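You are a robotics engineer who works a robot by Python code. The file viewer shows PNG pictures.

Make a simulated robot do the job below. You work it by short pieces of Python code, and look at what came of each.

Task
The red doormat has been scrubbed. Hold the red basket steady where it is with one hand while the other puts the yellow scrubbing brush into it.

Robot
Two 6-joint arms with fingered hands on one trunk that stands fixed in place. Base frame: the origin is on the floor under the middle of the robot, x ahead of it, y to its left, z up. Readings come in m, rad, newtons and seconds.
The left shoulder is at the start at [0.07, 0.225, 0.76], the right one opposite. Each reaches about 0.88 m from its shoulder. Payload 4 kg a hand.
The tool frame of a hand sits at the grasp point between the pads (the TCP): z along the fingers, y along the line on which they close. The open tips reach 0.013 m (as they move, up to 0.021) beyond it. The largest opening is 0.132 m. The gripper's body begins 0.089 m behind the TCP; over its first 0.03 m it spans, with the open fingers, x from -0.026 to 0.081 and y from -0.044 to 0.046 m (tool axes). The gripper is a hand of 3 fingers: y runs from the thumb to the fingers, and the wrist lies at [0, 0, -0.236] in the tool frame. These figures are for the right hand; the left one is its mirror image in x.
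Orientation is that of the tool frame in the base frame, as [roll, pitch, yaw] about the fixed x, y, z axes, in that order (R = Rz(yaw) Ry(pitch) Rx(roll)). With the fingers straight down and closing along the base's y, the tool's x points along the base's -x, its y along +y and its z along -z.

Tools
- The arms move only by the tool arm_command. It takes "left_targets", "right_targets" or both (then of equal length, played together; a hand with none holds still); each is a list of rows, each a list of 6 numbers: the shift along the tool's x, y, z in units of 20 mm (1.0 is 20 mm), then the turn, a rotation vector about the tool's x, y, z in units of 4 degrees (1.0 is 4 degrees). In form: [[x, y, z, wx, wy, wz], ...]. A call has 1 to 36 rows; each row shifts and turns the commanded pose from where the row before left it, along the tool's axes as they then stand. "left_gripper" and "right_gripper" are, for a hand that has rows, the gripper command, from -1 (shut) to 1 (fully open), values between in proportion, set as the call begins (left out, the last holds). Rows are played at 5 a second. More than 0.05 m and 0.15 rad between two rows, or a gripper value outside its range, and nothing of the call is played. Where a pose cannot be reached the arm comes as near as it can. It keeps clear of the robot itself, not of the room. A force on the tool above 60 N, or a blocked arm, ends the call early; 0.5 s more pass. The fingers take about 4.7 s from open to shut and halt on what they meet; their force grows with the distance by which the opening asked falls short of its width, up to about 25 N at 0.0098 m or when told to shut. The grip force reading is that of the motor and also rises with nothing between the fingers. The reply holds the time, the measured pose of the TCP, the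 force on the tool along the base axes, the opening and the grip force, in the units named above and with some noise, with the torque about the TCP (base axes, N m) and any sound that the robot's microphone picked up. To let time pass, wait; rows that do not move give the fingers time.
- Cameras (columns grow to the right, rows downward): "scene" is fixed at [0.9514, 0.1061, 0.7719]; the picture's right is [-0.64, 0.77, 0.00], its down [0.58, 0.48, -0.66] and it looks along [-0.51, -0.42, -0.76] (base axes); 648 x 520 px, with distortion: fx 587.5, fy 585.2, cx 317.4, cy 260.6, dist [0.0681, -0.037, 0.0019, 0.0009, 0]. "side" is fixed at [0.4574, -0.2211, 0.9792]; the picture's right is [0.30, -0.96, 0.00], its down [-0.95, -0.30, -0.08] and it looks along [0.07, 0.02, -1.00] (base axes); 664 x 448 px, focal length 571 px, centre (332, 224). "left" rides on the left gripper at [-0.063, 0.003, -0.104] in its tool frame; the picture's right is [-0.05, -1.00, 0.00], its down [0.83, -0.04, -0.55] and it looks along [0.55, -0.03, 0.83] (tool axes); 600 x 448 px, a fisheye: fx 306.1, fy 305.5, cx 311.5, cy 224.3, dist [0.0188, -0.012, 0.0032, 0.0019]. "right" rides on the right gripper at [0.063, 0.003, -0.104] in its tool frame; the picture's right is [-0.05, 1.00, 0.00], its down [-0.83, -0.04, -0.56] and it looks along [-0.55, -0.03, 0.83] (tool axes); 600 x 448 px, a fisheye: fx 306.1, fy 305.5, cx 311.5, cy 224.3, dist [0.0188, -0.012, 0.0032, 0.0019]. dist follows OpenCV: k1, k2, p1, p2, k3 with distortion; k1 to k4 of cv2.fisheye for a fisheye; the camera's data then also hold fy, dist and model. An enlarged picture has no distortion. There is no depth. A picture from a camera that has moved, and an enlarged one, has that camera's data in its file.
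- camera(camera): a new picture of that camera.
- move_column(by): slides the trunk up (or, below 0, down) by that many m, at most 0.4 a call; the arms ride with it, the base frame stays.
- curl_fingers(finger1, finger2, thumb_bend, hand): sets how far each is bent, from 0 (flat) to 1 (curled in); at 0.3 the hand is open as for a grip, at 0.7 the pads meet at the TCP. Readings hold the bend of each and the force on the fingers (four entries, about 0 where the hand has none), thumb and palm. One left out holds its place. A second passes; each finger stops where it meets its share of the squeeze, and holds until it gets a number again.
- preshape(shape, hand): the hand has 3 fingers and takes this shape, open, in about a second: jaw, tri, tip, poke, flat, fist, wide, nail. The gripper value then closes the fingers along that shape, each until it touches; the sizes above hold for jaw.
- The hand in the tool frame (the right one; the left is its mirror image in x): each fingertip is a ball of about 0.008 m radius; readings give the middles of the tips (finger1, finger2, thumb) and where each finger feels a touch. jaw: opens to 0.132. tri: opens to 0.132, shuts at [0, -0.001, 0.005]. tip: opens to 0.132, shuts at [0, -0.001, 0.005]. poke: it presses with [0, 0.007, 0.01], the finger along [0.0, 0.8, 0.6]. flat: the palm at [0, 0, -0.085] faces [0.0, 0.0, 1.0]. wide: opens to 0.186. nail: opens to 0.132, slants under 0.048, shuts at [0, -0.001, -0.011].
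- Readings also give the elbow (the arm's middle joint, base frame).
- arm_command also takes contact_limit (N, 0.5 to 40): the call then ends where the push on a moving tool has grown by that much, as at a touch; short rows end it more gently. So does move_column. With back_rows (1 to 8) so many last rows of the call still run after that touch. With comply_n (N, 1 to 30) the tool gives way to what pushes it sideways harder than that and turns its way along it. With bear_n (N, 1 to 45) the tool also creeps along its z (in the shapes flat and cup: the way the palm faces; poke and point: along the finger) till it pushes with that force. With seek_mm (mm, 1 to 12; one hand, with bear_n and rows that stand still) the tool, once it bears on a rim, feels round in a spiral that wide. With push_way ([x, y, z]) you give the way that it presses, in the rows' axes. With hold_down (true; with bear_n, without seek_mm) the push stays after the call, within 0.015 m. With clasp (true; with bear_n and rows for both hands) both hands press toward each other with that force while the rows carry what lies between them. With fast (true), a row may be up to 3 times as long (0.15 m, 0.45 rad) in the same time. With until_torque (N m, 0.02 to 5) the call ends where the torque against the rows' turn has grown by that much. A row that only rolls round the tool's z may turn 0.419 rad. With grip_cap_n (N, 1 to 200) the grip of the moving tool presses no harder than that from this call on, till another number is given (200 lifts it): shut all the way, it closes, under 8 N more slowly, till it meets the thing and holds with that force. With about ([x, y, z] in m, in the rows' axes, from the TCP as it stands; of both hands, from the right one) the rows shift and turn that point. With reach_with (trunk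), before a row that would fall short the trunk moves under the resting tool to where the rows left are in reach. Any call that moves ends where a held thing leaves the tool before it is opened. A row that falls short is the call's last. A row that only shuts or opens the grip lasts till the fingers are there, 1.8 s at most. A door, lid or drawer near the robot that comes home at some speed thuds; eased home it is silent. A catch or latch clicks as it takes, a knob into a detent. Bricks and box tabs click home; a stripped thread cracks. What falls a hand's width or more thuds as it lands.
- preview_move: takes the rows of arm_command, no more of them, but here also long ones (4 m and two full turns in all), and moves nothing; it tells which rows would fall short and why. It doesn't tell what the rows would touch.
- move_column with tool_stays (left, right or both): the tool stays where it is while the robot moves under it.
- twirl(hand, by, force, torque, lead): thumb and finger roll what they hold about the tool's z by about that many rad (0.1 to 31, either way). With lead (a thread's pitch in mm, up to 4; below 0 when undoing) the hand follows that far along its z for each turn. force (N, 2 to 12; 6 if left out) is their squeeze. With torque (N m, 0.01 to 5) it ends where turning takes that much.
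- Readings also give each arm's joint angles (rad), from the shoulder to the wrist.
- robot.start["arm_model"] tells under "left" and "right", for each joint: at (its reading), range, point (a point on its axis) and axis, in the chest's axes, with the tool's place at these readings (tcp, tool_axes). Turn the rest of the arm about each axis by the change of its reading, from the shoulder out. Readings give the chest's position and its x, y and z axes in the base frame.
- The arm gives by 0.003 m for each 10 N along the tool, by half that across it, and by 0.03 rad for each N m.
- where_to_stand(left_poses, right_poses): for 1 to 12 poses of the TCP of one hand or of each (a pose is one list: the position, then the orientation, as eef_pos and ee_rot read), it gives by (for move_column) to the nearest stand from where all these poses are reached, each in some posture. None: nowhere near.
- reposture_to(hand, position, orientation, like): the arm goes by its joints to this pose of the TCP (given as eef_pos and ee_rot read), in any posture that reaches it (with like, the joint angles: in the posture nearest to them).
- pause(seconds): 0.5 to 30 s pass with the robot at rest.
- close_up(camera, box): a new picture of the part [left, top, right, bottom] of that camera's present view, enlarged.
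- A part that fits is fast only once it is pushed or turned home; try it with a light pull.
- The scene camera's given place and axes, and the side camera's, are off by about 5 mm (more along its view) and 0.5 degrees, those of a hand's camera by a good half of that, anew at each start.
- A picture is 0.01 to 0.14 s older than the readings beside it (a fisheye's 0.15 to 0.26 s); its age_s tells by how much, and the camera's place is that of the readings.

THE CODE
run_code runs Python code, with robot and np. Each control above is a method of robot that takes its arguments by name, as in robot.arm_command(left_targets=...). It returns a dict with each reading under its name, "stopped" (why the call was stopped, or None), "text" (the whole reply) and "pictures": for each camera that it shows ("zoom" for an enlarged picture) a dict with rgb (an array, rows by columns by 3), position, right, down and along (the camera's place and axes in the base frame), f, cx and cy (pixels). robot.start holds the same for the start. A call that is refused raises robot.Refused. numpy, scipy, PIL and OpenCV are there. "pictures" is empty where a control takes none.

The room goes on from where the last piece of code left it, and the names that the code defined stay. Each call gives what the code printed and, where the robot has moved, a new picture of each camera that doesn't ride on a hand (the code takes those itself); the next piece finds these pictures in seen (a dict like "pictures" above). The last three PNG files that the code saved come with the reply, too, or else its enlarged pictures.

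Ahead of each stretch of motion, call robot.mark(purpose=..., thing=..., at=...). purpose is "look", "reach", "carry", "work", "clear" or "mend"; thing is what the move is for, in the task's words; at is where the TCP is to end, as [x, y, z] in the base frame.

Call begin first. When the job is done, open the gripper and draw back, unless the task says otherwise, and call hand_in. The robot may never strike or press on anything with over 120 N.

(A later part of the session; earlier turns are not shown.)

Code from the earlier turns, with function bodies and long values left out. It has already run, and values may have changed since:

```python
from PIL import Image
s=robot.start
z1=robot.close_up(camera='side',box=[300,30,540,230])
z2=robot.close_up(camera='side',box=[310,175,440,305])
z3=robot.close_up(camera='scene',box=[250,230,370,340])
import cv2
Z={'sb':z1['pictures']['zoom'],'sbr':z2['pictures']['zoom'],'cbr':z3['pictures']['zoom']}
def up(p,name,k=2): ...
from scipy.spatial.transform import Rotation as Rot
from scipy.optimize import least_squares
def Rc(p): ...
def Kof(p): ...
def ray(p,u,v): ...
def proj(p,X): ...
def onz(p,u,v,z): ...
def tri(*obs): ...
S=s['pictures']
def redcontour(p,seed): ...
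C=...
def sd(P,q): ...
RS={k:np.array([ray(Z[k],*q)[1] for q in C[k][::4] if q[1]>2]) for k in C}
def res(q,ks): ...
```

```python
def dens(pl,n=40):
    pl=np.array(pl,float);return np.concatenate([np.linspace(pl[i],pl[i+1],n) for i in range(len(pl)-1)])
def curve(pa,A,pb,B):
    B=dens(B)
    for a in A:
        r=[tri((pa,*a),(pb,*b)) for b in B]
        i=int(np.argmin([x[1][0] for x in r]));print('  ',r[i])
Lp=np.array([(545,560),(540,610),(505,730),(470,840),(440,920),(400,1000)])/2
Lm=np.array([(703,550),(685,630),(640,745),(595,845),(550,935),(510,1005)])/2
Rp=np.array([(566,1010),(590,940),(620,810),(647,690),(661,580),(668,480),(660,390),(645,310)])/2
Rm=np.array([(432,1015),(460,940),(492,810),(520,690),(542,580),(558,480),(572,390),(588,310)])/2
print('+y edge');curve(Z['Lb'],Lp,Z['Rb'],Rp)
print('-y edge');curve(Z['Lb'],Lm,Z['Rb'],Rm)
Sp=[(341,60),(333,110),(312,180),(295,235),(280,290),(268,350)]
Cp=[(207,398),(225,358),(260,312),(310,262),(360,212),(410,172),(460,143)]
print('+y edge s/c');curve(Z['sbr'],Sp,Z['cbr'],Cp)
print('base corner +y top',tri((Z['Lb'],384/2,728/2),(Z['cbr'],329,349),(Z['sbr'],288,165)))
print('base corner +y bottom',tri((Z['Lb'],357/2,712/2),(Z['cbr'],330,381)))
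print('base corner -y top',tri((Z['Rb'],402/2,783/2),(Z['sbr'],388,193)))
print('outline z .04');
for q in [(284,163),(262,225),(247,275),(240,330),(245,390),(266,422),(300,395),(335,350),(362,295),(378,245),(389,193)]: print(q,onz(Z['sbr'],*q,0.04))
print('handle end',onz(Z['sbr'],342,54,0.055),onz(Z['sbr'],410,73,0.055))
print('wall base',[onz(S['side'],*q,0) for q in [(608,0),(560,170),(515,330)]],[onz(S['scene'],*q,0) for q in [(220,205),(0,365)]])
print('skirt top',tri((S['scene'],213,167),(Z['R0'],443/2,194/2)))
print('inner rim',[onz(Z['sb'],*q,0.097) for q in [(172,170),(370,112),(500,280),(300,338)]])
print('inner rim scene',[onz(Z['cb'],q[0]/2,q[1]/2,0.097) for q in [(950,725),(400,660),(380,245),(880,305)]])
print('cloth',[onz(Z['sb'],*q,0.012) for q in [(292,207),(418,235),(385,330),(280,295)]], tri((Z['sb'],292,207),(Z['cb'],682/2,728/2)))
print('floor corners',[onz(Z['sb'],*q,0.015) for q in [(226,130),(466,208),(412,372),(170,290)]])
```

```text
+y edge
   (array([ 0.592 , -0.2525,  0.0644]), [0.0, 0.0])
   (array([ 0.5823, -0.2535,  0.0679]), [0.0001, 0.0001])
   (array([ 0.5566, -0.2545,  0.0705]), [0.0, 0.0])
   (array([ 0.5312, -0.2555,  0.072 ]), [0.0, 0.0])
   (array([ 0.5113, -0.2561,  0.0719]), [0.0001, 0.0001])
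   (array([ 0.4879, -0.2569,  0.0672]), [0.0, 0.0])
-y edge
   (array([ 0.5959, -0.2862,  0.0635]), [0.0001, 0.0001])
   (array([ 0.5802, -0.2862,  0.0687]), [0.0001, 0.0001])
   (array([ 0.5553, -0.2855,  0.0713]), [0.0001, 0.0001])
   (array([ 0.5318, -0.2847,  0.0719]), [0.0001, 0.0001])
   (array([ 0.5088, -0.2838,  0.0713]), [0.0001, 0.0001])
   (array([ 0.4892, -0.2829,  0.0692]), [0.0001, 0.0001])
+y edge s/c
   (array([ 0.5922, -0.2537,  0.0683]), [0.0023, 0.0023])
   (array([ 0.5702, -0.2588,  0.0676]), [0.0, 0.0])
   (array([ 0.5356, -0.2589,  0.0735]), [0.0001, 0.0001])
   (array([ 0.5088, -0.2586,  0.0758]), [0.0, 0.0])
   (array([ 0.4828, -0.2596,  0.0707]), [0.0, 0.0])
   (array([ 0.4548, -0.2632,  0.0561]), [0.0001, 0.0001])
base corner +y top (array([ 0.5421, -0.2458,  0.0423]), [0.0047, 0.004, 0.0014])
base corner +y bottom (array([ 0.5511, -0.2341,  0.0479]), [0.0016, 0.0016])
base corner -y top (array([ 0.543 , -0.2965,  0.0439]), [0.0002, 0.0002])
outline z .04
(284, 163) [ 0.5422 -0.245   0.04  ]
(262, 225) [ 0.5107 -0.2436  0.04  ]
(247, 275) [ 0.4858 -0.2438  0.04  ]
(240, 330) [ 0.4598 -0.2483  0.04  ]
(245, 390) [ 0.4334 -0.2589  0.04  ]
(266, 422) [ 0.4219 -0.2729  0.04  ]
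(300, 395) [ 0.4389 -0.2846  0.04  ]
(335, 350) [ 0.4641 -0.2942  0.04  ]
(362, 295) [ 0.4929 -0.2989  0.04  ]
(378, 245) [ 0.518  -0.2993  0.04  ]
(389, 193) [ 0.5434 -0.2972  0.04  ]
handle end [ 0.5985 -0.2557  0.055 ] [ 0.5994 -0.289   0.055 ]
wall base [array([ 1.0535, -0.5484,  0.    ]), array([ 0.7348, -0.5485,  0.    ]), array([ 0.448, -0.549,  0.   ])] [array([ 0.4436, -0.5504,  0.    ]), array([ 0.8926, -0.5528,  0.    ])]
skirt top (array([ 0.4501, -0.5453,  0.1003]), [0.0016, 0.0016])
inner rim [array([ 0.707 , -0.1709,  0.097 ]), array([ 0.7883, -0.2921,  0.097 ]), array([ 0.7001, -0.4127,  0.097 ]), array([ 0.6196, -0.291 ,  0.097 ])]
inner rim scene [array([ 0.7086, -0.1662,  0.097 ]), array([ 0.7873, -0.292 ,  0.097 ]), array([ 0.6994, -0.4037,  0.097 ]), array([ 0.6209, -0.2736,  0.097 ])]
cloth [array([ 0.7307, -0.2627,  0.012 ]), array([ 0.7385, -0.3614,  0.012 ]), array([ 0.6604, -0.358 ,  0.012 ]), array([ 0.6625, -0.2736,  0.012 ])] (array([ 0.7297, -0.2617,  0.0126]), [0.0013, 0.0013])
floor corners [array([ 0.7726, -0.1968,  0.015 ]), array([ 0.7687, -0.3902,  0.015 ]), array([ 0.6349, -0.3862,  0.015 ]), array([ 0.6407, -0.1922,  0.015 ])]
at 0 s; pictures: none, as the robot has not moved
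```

```python
def RR(e): return Rot.from_euler('xyz',e).as_matrix()
def EE(R): return Rot.from_matrix(R).as_euler('xyz')
for h in('left','right'):
    T=np.array(s[h+'_eef_pos'])+np.array(s[h+'_fingertips'])@RR(s[h+'_ee_rot']).T
    print(h,proj(S['scene'],T).round(0).tolist(),proj(S['side'],T).round(0).tolist())
AM=s['arm_model']
def fkc(h,q):
    m=AM[h];R=np.eye(3);t=np.zeros(3);pts=[]
    for i in range(7):
        p=np.array(m['point'][i]);a=np.array(m['axis'][i]);pts.append(R@p+t)
        if np.linalg.norm(a)>0:
            Ri=Rot.from_rotvec(a/np.linalg.norm(a)*(q[i]-m['at'][i])).as_matrix()
            t=t+R@(p-Ri@p);R=R@Ri
    return R@np.array(m['tcp'])+t,R@np.array(m['tool_axes']).T,np.array(pts)
RC=np.array(s['chest axes']).T;PC=np.array(s['chest position'])
def fk(h,q,dz=0):
    p,R,pts=fkc(h,q);c=PC+RC@[0,0,dz]
    return RC@(c+RC@p),RC@RC@R,(c+pts@RC.T)@RC.T
for h in('left','right'):
    p,R,_=fk(h,s[h+'_joint angles']);print(p,EE(R))
idx=[0,1,3,4,5,6]
def ik(h,p,R,dz,q0):
    rg=np.array(AM[h]['range'])[idx]
    def full(x): q=np.zeros(7);q[idx]=x;return q
    def f(x):
        a,B,_=fk(h,full(x),dz);return np.r_[a-p,0.3*Rot.from_matrix(B@R.T).as_rotvec()]
    r=least_squares(f,np.clip(np.array(q0)[idx],rg[:,0]+1e-3,rg[:,1]-1e-3),bounds=(rg[:,0],rg[:,1]))
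    return full(r.x),float(np.linalg.norm(r.fun))
Rd=RR([np.pi,0,np.pi])
def Rz(d): return Rot.from_euler('z',d,degrees=True).as_matrix()
def Rx(d): return Rot.from_euler('x',d,degrees=True).as_matrix()
def Ry(d): return Rot.from_euler('y',d,degrees=True).as_matrix()
for dz in(-0.15,-0.2,-0.25,-0.29):
    print('dz',dz)
    for t in(40,45,50,55,60,70):
      for x in (0.66,0.70):
        q,e=ik('left',[x,-0.159,0.09],Rx(-t)@Rd,dz,s['left_joint angles']);print(' L',t,x,q.round(2),round(e,4))
    for p,y in(([0.505,-0.271,0.06],0),([0.505,-0.271,0.19],0),([0.70,-0.30,0.19],90),([0.70,-0.30,0.07],90),([0.70,-0.30,0.07],-90),(s['right_eef_pos'],0)):
        q0=np.array(s['right_joint angles']);q0[6]-=np.radians(y)
        q,e=ik('right',p,Rz(y)@Rd,dz,q0);print(' R',p,y,q.round(2),round(e,4),fk('right',q,dz)[2][3])
```

```text
left [[554.0, 332.0], [566.0, 312.0], [400.0, 234.0]] [[109.0, 22.0], [103.0, 43.0], [240.0, 72.0]]
right [[278.0, 85.0], [265.0, 93.0], [194.0, 51.0]] [[460.0, 313.0], [467.0, 293.0], [592.0, 342.0]]
[0.6256 0.0088 0.3963] [ 3.1361 -0.0006 -3.1354]
[ 0.4633 -0.4479  0.338 ] [ 3.1381  0.0038 -3.1381]
dz -0.15
 L 40 0.66 [ 1.14 -0.35  0.    0.19  0.71 -0.77  1.42] 0.0582
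 L 40 0.7 [ 1.16 -0.34  0.    0.19  0.72 -0.75  1.42] 0.0863
 L 45 0.66 [ 1.13 -0.33  0.    0.19  0.84 -0.78  1.31] 0.0597
 L 45 0.7 [ 1.15 -0.32  0.    0.19  0.84 -0.76  1.32] 0.0877
 L 50 0.66 [ 1.11 -0.31  0.    0.19  0.96 -0.81  1.22] 0.0625
 L 50 0.7 [ 1.13 -0.3   0.    0.19  0.96 -0.78  1.23] 0.0902
 L 55 0.66 [ 1.09 -0.29  0.    0.19  1.07 -0.84  1.13] 0.0665
 L 55 0.7 [ 1.12 -0.28  0.    0.19  1.07 -0.81  1.14] 0.0939
 L 60 0.66 [ 1.07 -0.27  0.    0.19  1.17 -0.87  1.04] 0.0715
 L 60 0.7 [ 1.1  -0.27  0.    0.19  1.17 -0.84  1.07] 0.0986
 L 70 0.66 [ 1.03 -0.24  0.    0.19  1.35 -0.95  0.91] 0.0847
 L 70 0.7 [ 1.06 -0.24  0.    0.19  1.35 -0.92  0.94] 0.1109
 R [0.505, -0.271, 0.06] 0 [ 1.65  0.11  0.    1.39 -0.03 -0.24 -1.66] 0.0 [ 0.4009 -0.2612  0.5975]
 R [0.505, -0.271, 0.19] 0 [ 2.04  0.15  0.    1.71 -0.21 -0.31 -1.5 ] 0.0 [ 0.3799 -0.2731  0.7196]
 R [0.7, -0.3, 0.19] 90 [ 1.61  0.05  0.    0.64 -0.15 -0.91 -3.  ] 0.0529 [ 0.4019 -0.2415  0.5861]
 R [0.7, -0.3, 0.07] 90 [ 1.28  0.05  0.    0.34 -0.14 -0.84 -3.  ] 0.0651 [ 0.3775 -0.2393  0.4836]
 R [0.7, -0.3, 0.07] -90 [ 1.22  0.11  0.    0.19  0.05 -0.93 -0.13] 0.0428 [ 0.3668 -0.2596  0.4642]
 R [0.463, -0.4478, 0.3379] 0 [ 2.61  0.92  0.    1.8  -1.05 -0.9  -1.34] 0.0 [ 0.2064 -0.4815  0.7604]
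dz -0.2
 L 40 0.66 [ 1.22 -0.35  0.    0.19  0.7  -0.85  1.48] 0.04
 L 40 0.7 [ 1.24 -0.34  0.    0.19  0.71 -0.82  1.48] 0.0686
 L 45 0.66 [ 1.2  -0.33  0.    0.19  0.82 -0.86  1.38] 0.0408
 L 45 0.7 [ 1.22 -0.32  0.    0.19  0.82 -0.83  1.39] 0.0694
 L 50 0.66 [ 1.18 -0.31  0.    0.19  0.93 -0.88  1.29] 0.0428
 L 50 0.7 [ 1.2  -0.3   0.    0.19  0.94 -0.85  1.3 ] 0.0713
 L 55 0.66 [ 1.16 -0.29  0.    0.19  1.04 -0.9   1.2 ] 0.0461
 L 55 0.7 [ 1.18 -0.28  0.    0.19  1.05 -0.87  1.21] 0.0743
 L 60 0.66 [ 1.14 -0.27  0.    0.19  1.15 -0.93  1.11] 0.0505
 L 60 0.7 [ 1.16 -0.27  0.    0.19  1.15 -0.9   1.13] 0.0783
 L 70 0.66 [ 1.09 -0.25  0.    0.19  1.33 -1.    0.98] 0.0623
 L 70 0.7 [ 1.12 -0.24  0.    0.19  1.33 -0.97  1.  ] 0.0894
 R [0.505, -0.271, 0.06] 0 [ 1.8   0.13  0.    1.53 -0.1  -0.25 -1.59] 0.0 [ 0.3966 -0.2654  0.5961]
 R [0.505, -0.271, 0.19] 0 [ 2.17  0.16  0.    1.78 -0.24 -0.38 -1.48] 0.0 [ 0.3594 -0.2767  0.7099]
 R [0.7, -0.3, 0.19] 90 [ 1.74  0.06  0.    0.74 -0.15 -0.94 -3.  ] 0.0525 [ 0.4002 -0.2426  0.5774]
 R [0.7, -0.3, 0.07] 90 [ 1.4   0.05  0.    0.43 -0.14 -0.89 -3.  ] 0.0581 [ 0.3882 -0.2397  0.4696]
 R [0.7, -0.3, 0.07] -90 [ 1.29  0.11  0.    0.19  0.04 -1.03 -0.12] 0.0272 [ 0.3747 -0.2607  0.4359]
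 R [0.463, -0.4478, 0.3379] 0 [ 2.74  0.92  0.    1.8  -1.01 -1.02 -1.36] 0.0 [ 0.1847 -0.4808  0.7262]
dz -0.25
 L 40 0.66 [ 1.29 -0.36  0.    0.19  0.69 -0.93  1.54] 0.0249
 L 40 0.7 [ 1.31 -0.35  0.    0.19  0.7  -0.89  1.54] 0.0539
 L 45 0.66 [ 1.27 -0.34  0.    0.19  0.8  -0.93  1.45] 0.0249
 L 45 0.7 [ 1.29 -0.32  0.    0.19  0.81 -0.9   1.45] 0.0539
 L 50 0.66 [ 1.25 -0.31  0.    0.19  0.92 -0.95  1.36] 0.0261
 L 50 0.7 [ 1.27 -0.3   0.    0.19  0.92 -0.91  1.36] 0.0551
 L 55 0.66 [ 1.23 -0.29  0.    0.19  1.02 -0.97  1.27] 0.0285
 L 55 0.7 [ 1.25 -0.29  0.    0.19  1.03 -0.93  1.28] 0.0573
 L 60 0.66 [ 1.21 -0.28  0.    0.19  1.13 -0.99  1.19] 0.0321
 L 60 0.7 [ 1.23 -0.27  0.    0.19  1.13 -0.96  1.2 ] 0.0606
 L 70 0.66 [ 1.16 -0.25  0.    0.19  1.32 -1.06  1.05] 0.0424
 L 70 0.7 [ 1.18 -0.24  0.    0.19  1.32 -1.02  1.07] 0.0702
 R [0.505, -0.271, 0.06] 0 [ 1.94  0.14  0.    1.63 -0.17 -0.29 -1.54] 0.0 [ 0.3854 -0.2697  0.5919]
 R [0.505, -0.271, 0.19] 0 [ 2.31  0.17  0.    1.82 -0.25 -0.47 -1.48] 0.0 [ 0.3347 -0.2794  0.6957]
 R [0.7, -0.3, 0.19] 90 [ 1.85  0.06  0.    0.8  -0.15 -0.99 -3.  ] 0.0532 [ 0.3943 -0.2434  0.5629]
 R [0.7, -0.3, 0.07] 90 [ 1.54  0.05  0.    0.55 -0.14 -0.92 -3.  ] 0.0547 [ 0.3955 -0.2406  0.4626]
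 R [0.7, -0.3, 0.07] -90 [ 1.37  0.11  0.    0.19  0.03 -1.13 -0.12] 0.0147 [ 0.3811 -0.2616  0.4088]
 R [0.463, -0.4478, 0.3379] 0 [ 2.84  0.88  0.    1.77 -0.94 -1.13 -1.4 ] 0.0 [ 0.169  -0.4734  0.6947]
dz -0.29
 L 40 0.66 [ 1.36 -0.36  0.    0.19  0.69 -0.99  1.59] 0.015
 L 40 0.7 [ 1.37 -0.35  0.    0.19  0.7  -0.95  1.58] 0.0444
 L 45 0.66 [ 1.34 -0.34  0.    0.19  0.8  -0.99  1.5 ] 0.0143
 L 45 0.7 [ 1.35 -0.33  0.    0.19  0.8  -0.96  1.5 ] 0.0437
 L 50 0.66 [ 1.31 -0.32  0.    0.19  0.9  -1.    1.41] 0.0148
 L 50 0.7 [ 1.33 -0.31  0.    0.19  0.91 -0.97  1.41] 0.0442
 L 55 0.66 [ 1.29 -0.3   0.    0.19  1.01 -1.02  1.33] 0.0165
 L 55 0.7 [ 1.31 -0.29  0.    0.19  1.01 -0.98  1.33] 0.0458
 L 60 0.66 [ 1.26 -0.28  0.    0.19  1.11 -1.04  1.25] 0.0193
 L 60 0.7 [ 1.28 -0.27  0.    0.19  1.12 -1.    1.26] 0.0484
 L 70 0.66 [ 1.21 -0.25  0.    0.19  1.3  -1.1   1.1 ] 0.0282
 L 70 0.7 [ 1.24 -0.24  0.    0.19  1.31 -1.06  1.12] 0.0566
 R [0.505, -0.271, 0.06] 0 [ 2.06  0.15  0.    1.7  -0.2  -0.34 -1.51] 0.0 [ 0.3722 -0.2728  0.5861]
 R [0.505, -0.271, 0.19] 0 [ 2.41  0.17  0.    1.84 -0.24 -0.56 -1.48] 0.0 [ 0.313  -0.2806  0.6806]
 R [0.7, -0.3, 0.19] 90 [ 1.93  0.06  0.    0.83 -0.15 -1.04 -3.  ] 0.0543 [ 0.3878 -0.2438  0.5469]
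 R [0.7, -0.3, 0.07] 90 [ 1.65  0.05  0.    0.65 -0.15 -0.94 -3.  ] 0.0537 [ 0.3971 -0.2415  0.4572]
 R [0.7, -0.3, 0.07] -90 [ 1.43  0.12  0.    0.19  0.02 -1.21 -0.12] 0.0069 [ 0.3851 -0.2621  0.3879]
 R [0.463, -0.4478, 0.3379] 0 [ 2.9   0.83  0.    1.73 -0.87 -1.2  -1.44] 0.0 [ 0.1597 -0.4633  0.6711]
at 0 s; pictures: none, as the robot has not moved
```

```python
dz=-0.285
for x in(0.665,0.68):
  for side in(40,45,50):
    for fwd in(20,25,30,35):
        q0=[1.5,-0.35,0,0.7,0.8,-0.6,1.3]
        q,e=ik('left',[x,-0.159,0.088],Rz(-1.3)@Rx(-side)@Ry(-fwd)@Rd,dz,q0);print(' L',x,side,fwd,q.round(2),round(e,4))
for pit in(15,20,25):
    q,e=ik('right',[0.512,-0.271,0.066],Ry(-pit)@Rd,dz,[2,0.15,0,1.7,-0.2,-0.3,-1.5]);print('pick',pit,q.round(2),round(e,4))
    for yaw in(60,65,70,75):
      for roll in (0,4):
        q,e=ik('right',[0.695,-0.295,0.076],Rz(yaw)@Rx(-roll)@Ry(-pit)@Rd,dz,[1.6,0.2,0,0.7,0,-0.9,-2.7]);print('  place',yaw,roll,q.round(2),round(e,4))
print('fender',tri((S['side'],325,385),(S['scene'],403,166)), onz(S['side'],325,385,0.2))
```

```text
L 0.665 40 20 [ 1.6  -0.4   0.    0.76  1.25 -0.52  1.03] 0.0184
 L 0.665 40 25 [ 1.61 -0.4   0.    0.83  1.49 -0.46  0.79] 0.0297
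 L 0.665 40 30 [ 1.62 -0.4   0.    0.89  1.76 -0.44  0.52] 0.0407
 L 0.665 40 35 [ 1.61 -0.4   0.    0.93  2.04 -0.44  0.23] 0.0512
 L 0.665 45 20 [ 1.61 -0.4   0.    0.82  1.47 -0.54  0.84] 0.0077
 L 0.665 45 25 [ 1.62 -0.4   0.    0.88  1.69 -0.51  0.62] 0.0191
 L 0.665 45 30 [ 1.62 -0.4   0.    0.93  1.93 -0.5   0.39] 0.0303
 L 0.665 45 35 [ 1.61 -0.4   0.    0.96  2.16 -0.51  0.16] 0.0411
 L 0.665 50 20 [ 1.6  -0.39  0.    0.86  1.63 -0.58  0.7 ] 0.0
 L 0.665 50 25 [ 1.61 -0.4   0.    0.92  1.85 -0.56  0.5 ] 0.0087
 L 0.665 50 30 [ 1.61 -0.4   0.    0.96  2.05 -0.56  0.3 ] 0.0201
 L 0.665 50 35 [ 1.6  -0.4   0.    0.99  2.24 -0.58  0.12] 0.0312
 L 0.68 40 20 [ 1.55 -0.4   0.    0.66  1.11 -0.52  1.16] 0.0101
 L 0.68 40 25 [ 1.57 -0.4   0.    0.74  1.35 -0.45  0.93] 0.0217
 L 0.68 40 30 [ 1.58 -0.4   0.    0.8   1.63 -0.4   0.65] 0.0328
 L 0.68 40 35 [ 1.58 -0.4   0.    0.85  1.94 -0.39  0.34] 0.0436
 L 0.68 45 20 [ 1.57 -0.4   0.    0.73  1.36 -0.52  0.96] 0.0
 L 0.68 45 25 [ 1.59 -0.4   0.    0.8   1.59 -0.48  0.73] 0.0113
 L 0.68 45 30 [ 1.59 -0.4   0.    0.85  1.83 -0.46  0.49] 0.0226
 L 0.68 45 35 [ 1.58 -0.4   0.    0.88  2.09 -0.46  0.24] 0.0336
 L 0.68 50 20 [ 1.54 -0.37  0.    0.72  1.48 -0.58  0.84] 0.0
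 L 0.68 50 25 [ 1.59 -0.4   0.    0.84  1.77 -0.52  0.58] 0.001
 L 0.68 50 30 [ 1.58 -0.4   0.    0.88  1.99 -0.52  0.38] 0.0126
 L 0.68 50 35 [ 1.57 -0.4   0.    0.91  2.19 -0.53  0.18] 0.0239
pick 15 [ 2.09  0.19  0.    1.9   0.45  0.1  -2.2 ] 0.0
  place 60 0 [ 1.63  0.21  0.    0.63  0.3  -0.92 -3.  ] 0.0006
  place 60 4 [ 1.7   0.2   0.    0.78  0.28 -0.77 -3.  ] 0.0054
  place 65 0 [ 1.33  0.2   0.    0.03  0.32 -1.25 -3.  ] 0.0074
  place 65 4 [ 1.65  0.18  0.    0.66  0.24 -0.86 -3.  ] 0.0197
  place 70 0 [ 1.34  0.18  0.    0.03  0.28 -1.26 -3.  ] 0.019
  place 70 4 [ 1.34  0.17  0.    0.03  0.27 -1.21 -3.  ] 0.0264
  place 75 0 [ 1.35  0.16  0.    0.03  0.24 -1.28 -3.  ] 0.0384
  place 75 4 [ 1.34  0.15  0.    0.03  0.23 -1.23 -3.  ] 0.0429
pick 20 [ 2.09  0.2   0.    1.96  0.13  0.25 -1.89] 0.0
  place 60 0 [ 1.32  0.23  0.    0.03  0.43 -1.22 -2.98] 0.0146
  place 60 4 [ 1.66  0.2   0.    0.7   0.33 -0.82 -3.  ] 0.0254
  place 65 0 [ 1.33  0.21  0.    0.03  0.39 -1.24 -3.  ] 0.0167
  place 65 4 [ 1.32  0.21  0.    0.03  0.38 -1.19 -3.  ] 0.0274
  place 70 0 [ 1.34  0.19  0.    0.03  0.35 -1.26 -3.  ] 0.0331
  place 70 4 [ 1.33  0.19  0.    0.03  0.33 -1.21 -3.  ] 0.0402
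  place 75 0 [ 1.34  0.17  0.    0.03  0.31 -1.28 -3.  ] 0.0521
  place 75 4 [ 1.34  0.16  0.    0.03  0.3  -1.23 -3.  ] 0.0574
pick 25 [ 2.08  0.22  0.    2.01  0.03  0.4  -1.82] 0.0
  place 60 0 [ 1.31  0.25  0.    0.03  0.51 -1.21 -3.  ] 0.0197
  place 60 4 [ 1.31  0.23  0.    0.03  0.48 -1.16 -3.  ] 0.0318
  place 65 0 [ 1.32  0.23  0.    0.03  0.46 -1.24 -3.  ] 0.0304
  place 65 4 [ 1.32  0.22  0.    0.03  0.44 -1.19 -3.  ] 0.0401
  place 70 0 [ 1.33  0.21  0.    0.03  0.42 -1.26 -3.  ] 0.0472
  place 70 4 [ 1.33  0.2   0.    0.03  0.4  -1.21 -3.  ] 0.0547
  place 75 0 [ 1.34  0.19  0.    0.03  0.38 -1.28 -3.  ] 0.0657
  place 75 4 [ 1.34  0.18  0.    0.03  0.36 -1.23 -3.  ] 0.072
fender (array([ 0.2939, -0.259 ,  0.1534]), [0.0024, 0.0024]) [ 0.3043 -0.2587  0.2   ]
at 0 s; pictures: none, as the robot has not moved
```

```python
dz=-0.285
for x,side,fwd in((0.69,42,18),(0.69,45,20),(0.69,47,20),(0.70,45,22),(0.70,47,24)):
    q,e=ik('left',[x,-0.159,0.088],Rz(-1.3)@Rx(-side)@Ry(-fwd)@Rd,dz,[1.5,-0.35,0,0.7,0.8,-0.6,1.3]);print(' L',x,side,fwd,q.round(2),round(e,4))
for pit in(0,5):
  for yaw in(62,66):
    for roll in (3,6):
      for z in(0.076,0.19):
        q,e=ik('right',[0.695,-0.29,z],Rz(yaw)@Rx(-roll)@Ry(-pit)@Rd,dz,[1.6,0.2,0,0.7,0,-0.9,-2.7]);print('  place',pit,yaw,roll,z,q.round(2),round(e,4))
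def pose(r,h): return np.array(r[h+'_eef_pos']),RR(r[h+'_ee_rot'])
def ease(n): t=np.arange(1,n+1)/n; return 0.5-0.5*np.cos(np.pi*t)
def slerp(A,B,t): return A@Rot.from_rotvec(Rot.from_matrix(A.T@B).as_rotvec()*t).as_matrix()
def line(P0,P1,n): return [(P0[0]+(np.array(P1[0])-P0[0])*t,slerp(P0[1],P1[1],t)) for t in ease(n)]
def rows(P0,path):
    out=[];p,R=P0
    for q,Q in path:
        out.append(np.r_[R.T@(q-p)/0.02,np.degrees(Rot.from_matrix(R.T@Q).as_rotvec())/4].tolist());p,R=q,Q
    return out
RL=Rz(-1.3)@Rx(-46)@Ry(-20)@Rd; GL=np.array([0.69,-0.159,0.088])
GR=np.array([0.510,-0.271,0.066]); RRt=Ry(-2)@Rd
col=RC@RC@np.array([0,0,dz])
HL=(GL-0.07*RL[:,2]-col,RL); HR=(GR+[0,0,0.045]-col,RRt)
print(HL[0],HR[0])
pl=line(pose(s,'left'),HL,13);pr=line(pose(s,'right'),HR,13)
ql=s['left_joint angles'];qr=s['right_joint angles']
for a,b in zip(pl,pr):
    ql,e=ik('left',*a,0,ql);qr,e2=ik('right',*b,0,qr);print(ql.round(2),round(e,3),qr.round(2),round(e2,3),fk('right',qr)[2][3])
print(robot.preview_move(left_targets=rows(pose(s,'left'),pl),right_targets=rows(pose(s,'right'),pr))['text'])
print(robot.where_to_stand(left_poses=[[*GL,*EE(RL)]]*2,right_poses=[[*GR,*EE(RRt)],[0.695,-0.29,0.076,*EE(Rz(64)@Rx(-5)@RRt)]])['text'])
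```

```text
L 0.69 42 18 [ 1.5  -0.39  0.    0.54  1.01 -0.57  1.27] 0.0
 L 0.69 45 20 [ 1.52 -0.39  0.    0.62  1.23 -0.54  1.07] 0.0
 L 0.69 47 20 [ 1.51 -0.38  0.    0.62  1.29 -0.56  1.02] 0.0
 L 0.7 45 22 [ 1.49 -0.38  0.    0.57  1.21 -0.51  1.09] 0.0
 L 0.7 47 24 [ 1.51 -0.39  0.    0.64  1.41 -0.49  0.92] 0.0
  place 0 62 3 0.076 [ 1.59  0.1   0.    0.52 -0.02 -1.   -2.74] 0.0
  place 0 62 3 0.19 [ 1.9   0.1   0.    0.78 -0.06 -1.05 -2.73] 0.0
  place 0 62 6 0.076 [ 1.66  0.09  0.    0.68 -0.06 -0.87 -2.71] 0.0
  place 0 62 6 0.19 [ 1.95  0.1   0.    0.89 -0.09 -0.95 -2.7 ] 0.0
  place 0 66 3 0.076 [ 1.59  0.1   0.    0.52 -0.02 -1.   -2.81] 0.0
  place 0 66 3 0.19 [ 1.9   0.11  0.    0.78 -0.06 -1.05 -2.8 ] 0.0
  place 0 66 6 0.076 [ 1.67  0.09  0.    0.69 -0.05 -0.86 -2.78] 0.0
  place 0 66 6 0.19 [ 1.95  0.1   0.    0.89 -0.09 -0.94 -2.77] 0.0
  place 5 62 3 0.076 [ 1.64  0.13  0.    0.63  0.07 -0.91 -2.83] 0.0
  place 5 62 3 0.19 [ 1.93  0.14  0.    0.85  0.02 -0.98 -2.8 ] 0.0
  place 5 62 6 0.076 [ 1.7   0.13  0.    0.76  0.04 -0.79 -2.81] 0.0
  place 5 62 6 0.19 [ 1.98  0.14  0.    0.95 -0.01 -0.88 -2.78] 0.0
  place 5 66 3 0.076 [ 1.63  0.13  0.    0.61  0.08 -0.93 -2.9 ] 0.0
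  place 5 66 3 0.19 [ 1.93  0.14  0.    0.84  0.03 -0.99 -2.87] 0.0
  place 5 66 6 0.076 [ 1.7   0.13  0.    0.75  0.06 -0.8  -2.89] 0.0
  place 5 66 6 0.19 [ 1.98  0.14  0.    0.95  0.   -0.88 -2.86] 0.0
[ 0.6781 -0.1112  0.4185] [ 0.5209 -0.271   0.3958]
[ 1.85 -0.4   0.    0.92  0.15 -0.89  1.87] 0.009 [ 2.12  0.76  0.    1.67 -0.88 -0.46 -1.43] 0.0 [ 0.3032 -0.4459  0.8509]
[ 1.86 -0.4   0.    0.95  0.2  -0.86  1.84] 0.008 [ 2.12  0.73  0.    1.68 -0.88 -0.45 -1.41] 0.0 [ 0.3067 -0.441   0.8542]
[ 1.88 -0.4   0.    0.98  0.27 -0.8   1.79] 0.006 [ 2.13  0.7   0.    1.7  -0.86 -0.44 -1.39] 0.0 [ 0.3124 -0.4326  0.8594]
[ 1.9  -0.4   0.    1.02  0.38 -0.74  1.72] 0.004 [ 2.13  0.65  0.    1.72 -0.84 -0.42 -1.36] 0.0 [ 0.32   -0.4204  0.8661]
[ 1.92 -0.4   0.    1.07  0.52 -0.67  1.61] 0.001 [ 2.14  0.59  0.    1.74 -0.8  -0.41 -1.34] 0.0 [ 0.3288 -0.4045  0.874 ]
[ 1.92 -0.4   0.    1.1   0.7  -0.62  1.47] 0.0 [ 2.15  0.52  0.    1.76 -0.74 -0.39 -1.33] 0.0 [ 0.3379 -0.3854  0.8824]
[ 1.92 -0.39  0.    1.12  0.9  -0.58  1.3 ] 0.0 [ 2.16  0.45  0.    1.77 -0.66 -0.37 -1.33] 0.0 [ 0.3463 -0.3641  0.8905]
[ 1.9  -0.38  0.    1.13  1.11 -0.56  1.12] 0.0 [ 2.17  0.37  0.    1.78 -0.57 -0.36 -1.35] 0.0 [ 0.3532 -0.342   0.8979]
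[ 1.88 -0.37  0.    1.13  1.3  -0.57  0.96] 0.0 [ 2.17  0.3   0.    1.79 -0.47 -0.35 -1.39] 0.0 [ 0.3583 -0.321   0.904 ]
[ 1.86 -0.37  0.    1.13  1.45 -0.58  0.83] 0.0 [ 2.18  0.24  0.    1.79 -0.38 -0.35 -1.42] 0.0 [ 0.3616 -0.3028  0.9086]
[ 1.84 -0.37  0.    1.12  1.56 -0.6   0.74] 0.0 [ 2.19  0.2   0.    1.79 -0.31 -0.35 -1.45] 0.0 [ 0.3634 -0.2889  0.9118]
[ 1.83 -0.36  0.    1.11  1.62 -0.61  0.68] 0.0 [ 2.19  0.17  0.    1.78 -0.27 -0.36 -1.47] 0.0 [ 0.3643 -0.2801  0.9136]
[ 1.82 -0.36  0.    1.11  1.64 -0.62  0.67] 0.0 [ 2.19  0.16  0.    1.78 -0.25 -0.36 -1.47] 0.0 [ 0.3645 -0.2772  0.9142]
every row is in reach
left fingertips at the last pose, as now bent (base frame): [[0.693, -0.06, 0.367], [0.671, -0.066, 0.361], [0.679, -0.165, 0.472]]
right fingertips at the last pose, as now bent (base frame): [[0.508, -0.197, 0.389], [0.532, -0.197, 0.39], [0.52, -0.346, 0.391]]
by: None
at 0 s; pictures: scene, side
```

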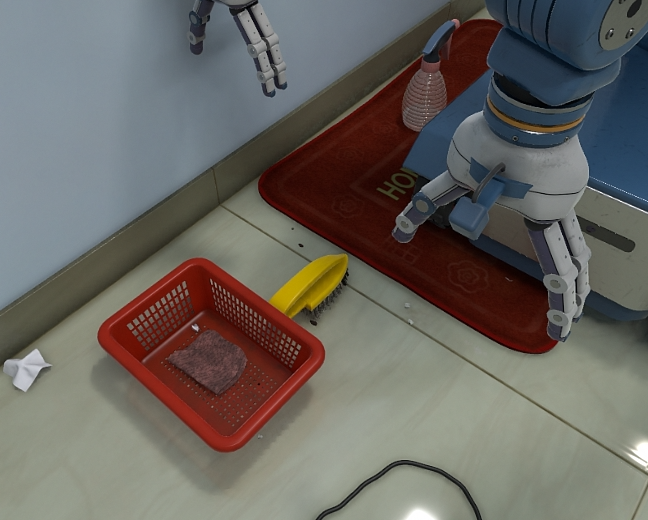

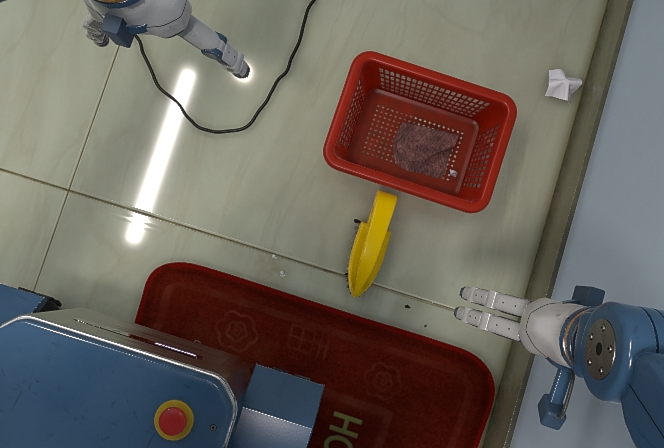

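```python
def P6(p,R): return [float(v) for v in (*p,*EE(R))]
print('pick',robot.where_to_stand(right_poses=[P6(GR,RRt)])['text'])
for yaw,roll,x in((64,5,0.695),(62,7,0.69),(60,10,0.69),(-70,-8,0.69)):
    R=Rz(yaw)@Rx(-roll)@RRt;p=np.array([x,-0.29,0.076])
    print('place',yaw,roll,x,robot.where_to_stand(right_poses=[P6(p,R)])['text'],'|',robot.preview_move(right_targets=rows(pose(s,'right'),pr+line(HR,(p-col,R),12)))['text'].split('\n')[0])
for x,side,fwd in((0.69,46,20),(0.68,48,20),(0.67,50,20),(0.67,54,22),(0.66,50,15)):
    R=Rz(-1.3)@Rx(-side)@Ry(-fwd)@Rd;p=np.array([x,-0.159,0.088])
    print('L',x,side,fwd,robot.where_to_stand(left_poses=[P6(p,R)])['text'],'|',robot.preview_move(left_targets=rows(pose(s,'left'),pl+line(HL,(p-col,R),6)))['text'].split('\n')[0])
```

```text
pick by: -0.2
place 64 5 0.695 by: None | every row is in reach
place 62 7 0.69 by: None | every row is in reach
place 60 10 0.69 by: None | every row is in reach
place -70 -8 0.69 by: None | every row is in reach
L 0.69 46 20 by: None | every row is in reach
L 0.68 48 20 by: None | every row is in reach
L 0.67 50 20 by: None | every row is in reach
L 0.67 54 22 by: None | every row is in reach
L 0.66 50 15 by: None | every row is in reach
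at 0 s; pictures: scene, side
```

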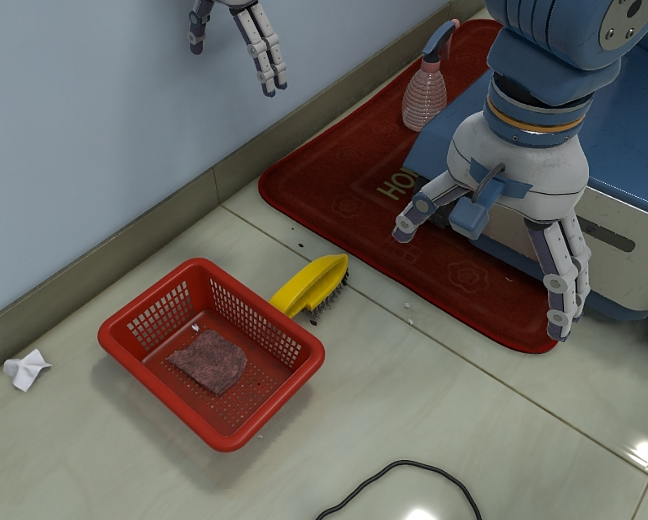

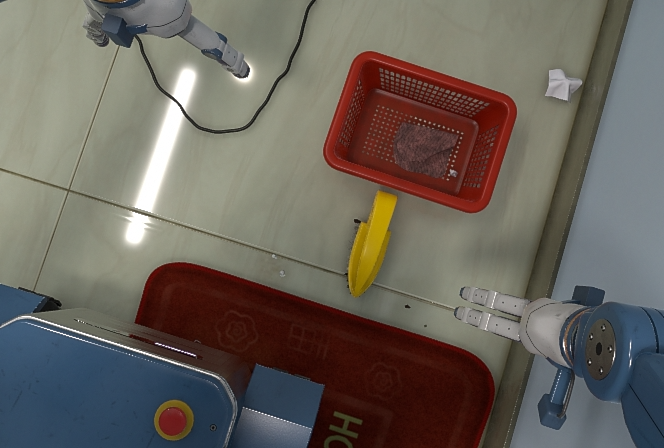

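```python
sh=RC@RC@np.array([0,0,0.085])
RP=Rz(64)@Rx(-5)@RRt;GP=np.array([0.695,-0.29,0.076])
print(robot.where_to_stand(left_poses=[P6(GL+sh,RL)]*2,right_poses=[P6(GR+sh,RRt),P6(GP+sh,RP)])['text'])
print(robot.where_to_stand(left_poses=[P6(GL-col,RL)]*2,right_poses=[P6(GR-col,RRt),P6(GP-col,RP)])['text'])
print(robot.preview_move(right_targets=rows(pose(s,'right'),pr+line(HR,(GP,RP),12)))['text'])
print(robot.preview_move(left_targets=rows(pose(s,'left'),pl+line(HL,(GL,RL),12)))['text'])
```

```text
by: None
by: None
right hand would fall short: row 21, 22, 23, 24, 25 (row 21: the arm is stretched; short by 0.036 m and 0.105 rad; the last pose is in reach with the trunk moved by -0.25 m; with reach_with the robot looks for a place from which the rows are in reach)
right fingertips at the last pose, as now bent (base frame): [[0.625, -0.27, 0.064], [0.635, -0.248, 0.065], [0.763, -0.324, 0.079]]
left hand would fall short: row 18, 19, 20, 21, 22, 23, 24, 25 (row 18: the arm is stretched; short by 0.005 m and 0.0 rad; no clear posture reaches the last pose from here; with reach_with the robot looks for a place from which the rows are in reach)
left fingertips at the last pose, as now bent (base frame): [[0.707, -0.108, 0.037], [0.684, -0.114, 0.031], [0.692, -0.214, 0.142]]
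at 0 s; pictures: scene, side
```

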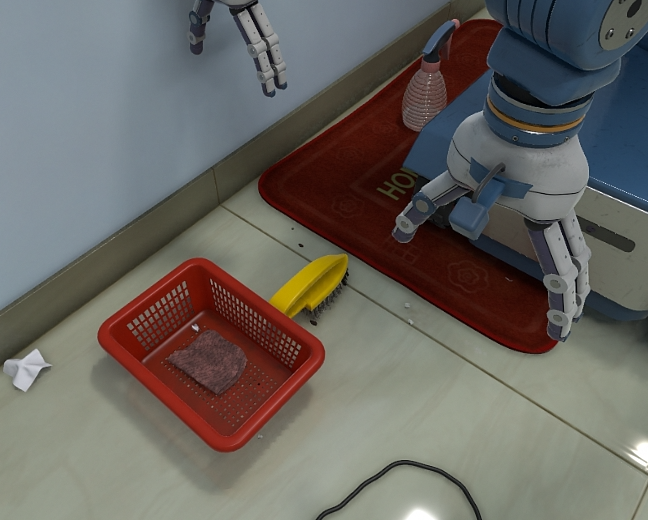

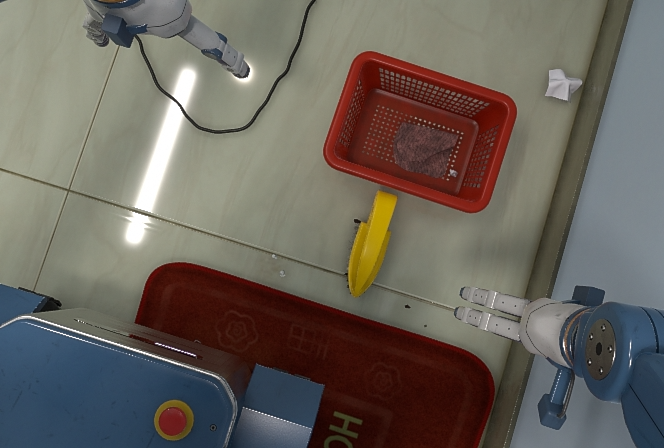

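```python
for x,side,fwd in((0.69,46,20),(0.68,46,16),(0.68,48,18),(0.68,50,20),(0.67,50,15),(0.675,54,20),(0.67,58,22),(0.66,56,15)):
    R=Rz(-1.3)@Rx(-side)@Ry(-fwd)@Rd;p=np.array([x,-0.159,0.088])
    q,e=ik('left',p,R,dz,[1.5,-0.35,0,0.7,0.8,-0.6,1.3])
    t=robot.preview_move(left_targets=rows(pose(s,'left'),pl+line(HL,(p,R),12)))['text'].split('\n')[0]
    print(x,side,fwd,q.round(2),robot.where_to_stand(left_poses=[P6(p-col,R)])['text'],'|',t.split(';')[2:3])
```

```text
0.69 46 20 [ 1.52 -0.38  0.    0.62  1.26 -0.55  1.05] by: None | [' no clear posture reaches the last pose from here']
0.68 46 16 [ 1.5  -0.37  0.    0.59  1.16 -0.62  1.14] by: None | [' no clear posture reaches the last pose from here']
0.68 48 18 [ 1.53 -0.37  0.    0.66  1.32 -0.59  0.99] by: -0.1 | [' the last pose is in reach with the trunk moved by -0.25 m']
0.68 50 20 [ 1.54 -0.37  0.    0.72  1.48 -0.58  0.84] by: -0.1 | [' the last pose is in reach with the trunk moved by -0.25 m']
0.67 50 15 [ 1.52 -0.36  0.    0.65  1.32 -0.67  0.99] by: -0.1 | [' the last pose is in reach with the trunk moved by -0.25 m']
0.675 54 20 [ 1.53 -0.36  0.    0.75  1.61 -0.64  0.74] by: -0.1 | [' the last pose is in reach with the trunk moved by -0.25 m']
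0.67 58 22 [ 1.53 -0.36  0.    0.82  1.8  -0.68  0.57] by: -0.1 | [' the last pose is in reach with the trunk moved by -0.25 m']
0.66 56 15 [ 1.51 -0.34  0.    0.72  1.51 -0.73  0.81] by: -0.1 | [' the last pose is in reach with the trunk moved by -0.25 m']
at 0 s; pictures: scene, side
```

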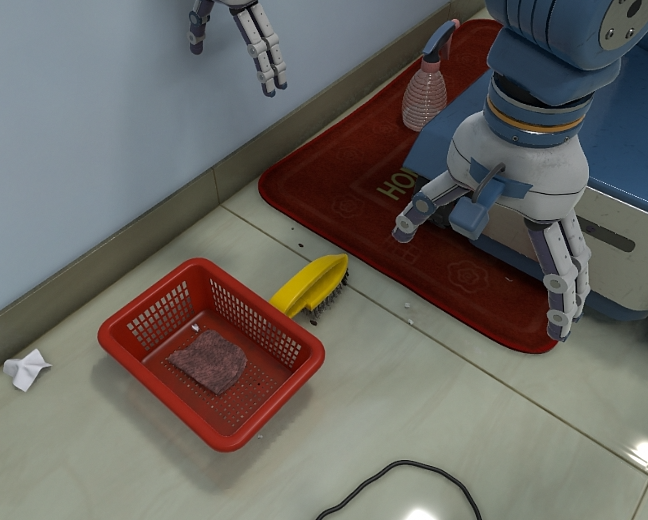

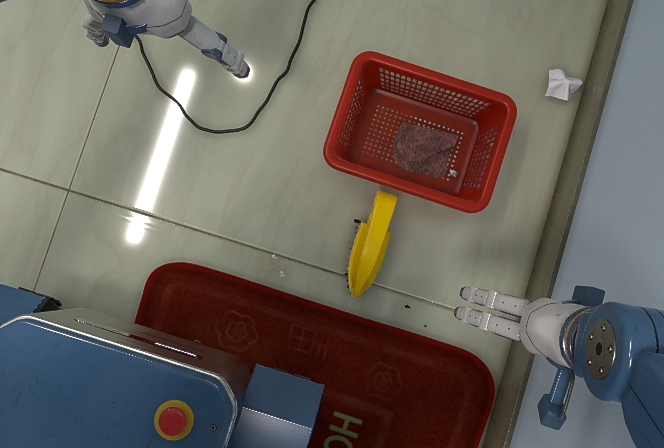

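```python
RL=Rz(-1.3)@Rx(-48)@Ry(-18)@Rd; GL=np.array([0.68,-0.159,0.088])
HL=(GL-0.06*RL[:,2]-col,RL); HR=(GR+[0,0,0.045]-col,RRt)
pl=line(pose(s,'left'),HL,14);pr=line(pose(s,'right'),HR,14)
def g(w): return w/0.066-1
def show(r):
    print('t',r['time'],'stopped',r['stopped'],r.get('trunk travel left (down, up)'),r.get('chest axes',[0])[0])
    for h in('left','right'):
        print(h,*[f"{k}={r.get(h+'_'+k)}" for k in('eef_pos','ee_rot','ft_force','opening','gripper_force','finger forces','joint angles')])
robot.mark(purpose='reach',thing='red basket (left hand) and yellow scrubbing brush (right hand)',at=HR[0].tolist())
r=robot.arm_command(left_targets=rows(pose(s,'left'),pl),right_targets=rows(pose(s,'right'),pr),left_gripper=g(0.06),right_gripper=g(0.064))
show(r);print(HL[0],EE(RL),HR[0],EE(RRt))
Z['R1']=robot.camera(camera='right')['pictures']['right'];Z['L1']=robot.camera(camera='left')['pictures']['left']
up(Z['R1'],'a.png');up(Z['L1'],'b.png')
```

```text
t 4.0 stopped None [-0.293, 0.547] [0.9998, 0.0001, -0.019]
left eef_pos=[0.6744, -0.116, 0.415] ee_rot=[-2.282, 0.207, -2.929] ft_force=[0.0, -0.2, -0.1] opening=0.0604 gripper_force=0.1 finger forces=[0.1, 0.0, 0.0, 0.0, 0.0, 0.0] joint angles=[1.789, -0.349, 0.0, 1.065, 1.592, -0.663, 0.709]
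right eef_pos=[0.5198, -0.2721, 0.3964] ee_rot=[-3.14, 0.043, 3.138] ft_force=[-0.3, -0.5, 0.2] opening=0.0643 gripper_force=0.1 finger forces=[0.0, 0.1, 0.0, 0.0, 0.0, 0.0] joint angles=[2.196, 0.164, 0.0, 1.792, -0.269, -0.347, -1.454]
[ 0.6734 -0.1162  0.411 ] [-2.279   0.2083 -2.9274] [ 0.5209 -0.271   0.3958] [3.1416 0.0349 3.1416]
at 4 s; pictures: scene, side, a.png, b.png
```

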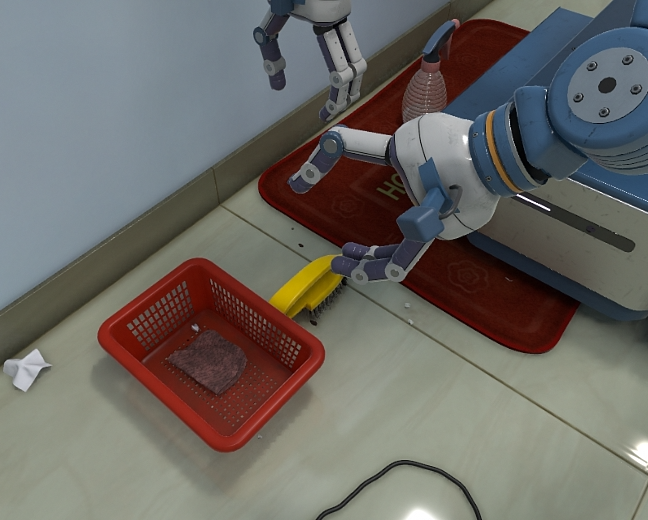

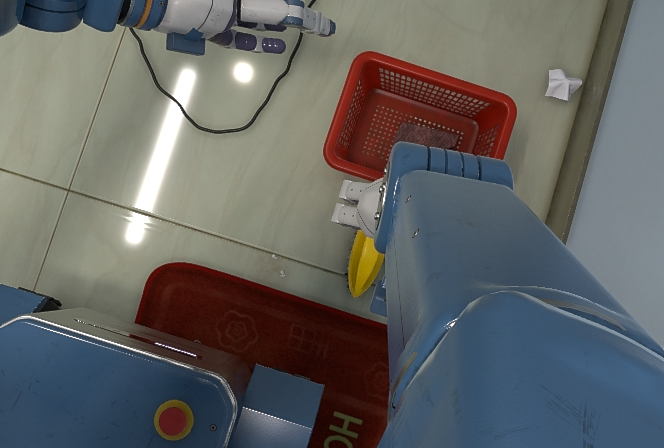

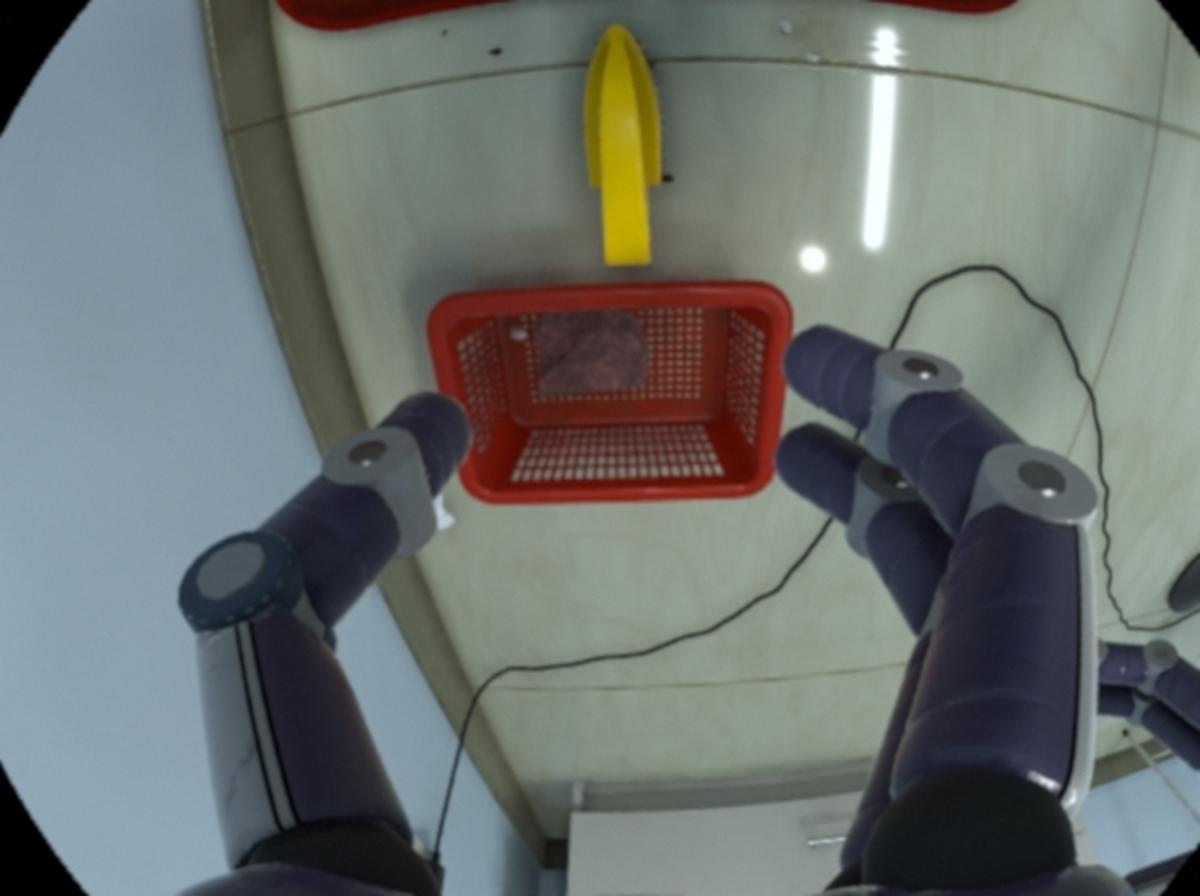

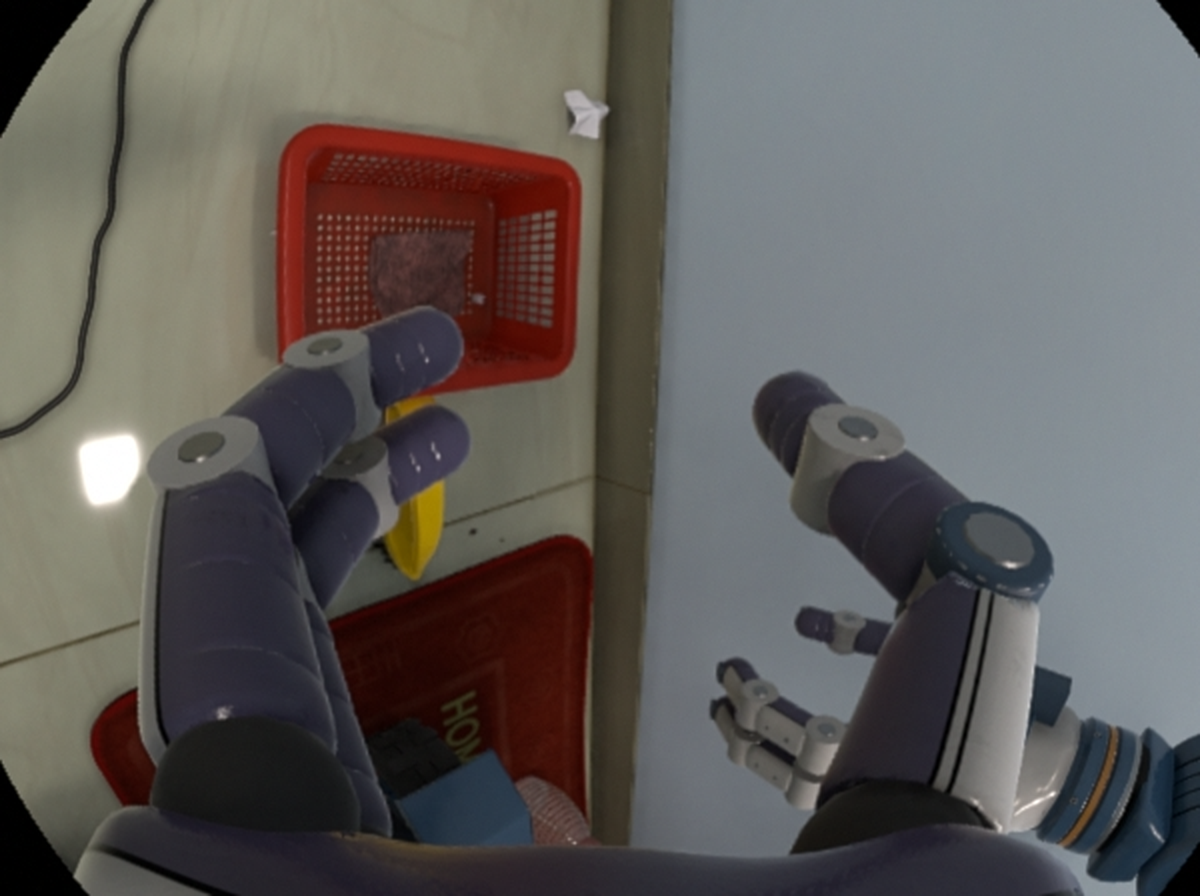

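```python
def tool_on_x(p,P,u,v,x):
    o,d=ray(p,u,v);o=P[1].T@(o-P[0]);d=P[1].T@d
    return (o+d*(x-o[0])/d[0]).round(4)
P0=pose(s,'right');P1=pose(r,'right')
print('open thumb',tool_on_x(Z['R0'],P0,234/2,568/2,0.012),tool_on_x(Z['R0'],P0,256/2,460/2,0.010))
print('open f1',tool_on_x(Z['R0'],P0,1059/2,484/2,0.022),tool_on_x(Z['R0'],P0,1012/2,376/2,0.021))
print('64 thumb',tool_on_x(Z['R1'],P1,230/2,568/2,0.012),tool_on_x(Z['R1'],P1,367/2,453/2,0.010))
print('64 f1',tool_on_x(Z['R1'],P1,1041/2,479/2,0.022),tool_on_x(Z['R1'],P1,920/2,368/2,0.021))
print(r['right_fingertips'],r['left_fingertips'],r['right_bend'])
zz=robot.close_up(camera='scene',box=[275,100,500,300])['pictures']['zoom'];up(zz,'a.png')
Z['R1b']=robot.close_up(camera='right',box=[230,5,400,165])['pictures']['zoom'];up(Z['R1b'],'b.png')
Z['L1b']=robot.close_up(camera='left',box=[125,50,300,200])['pictures']['zoom'];up(Z['L1b'],'c.png')
```

```text
open thumb [ 0.012  -0.0527 -0.0519] [ 0.01   -0.0662 -0.0219]
open f1 [ 0.022   0.0546 -0.0538] [ 0.021   0.0657 -0.0237]
64 thumb [ 0.012  -0.0527 -0.0526] [ 0.01   -0.0421 -0.0218]
64 f1 [ 0.022   0.0542 -0.0526] [ 0.021   0.0508 -0.0203]
[[0.0121, 0.0408, 0.0053], [-0.0123, 0.0402, 0.005], [0.0002, -0.041, 0.0046]] [[-0.0111, 0.0375, 0.0048], [0.0121, 0.0376, 0.0048], [-0.0001, -0.0391, 0.0034]] [0.51, 0.51, 0.5]
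at 4 s; pictures: a.png, b.png, c.png
```

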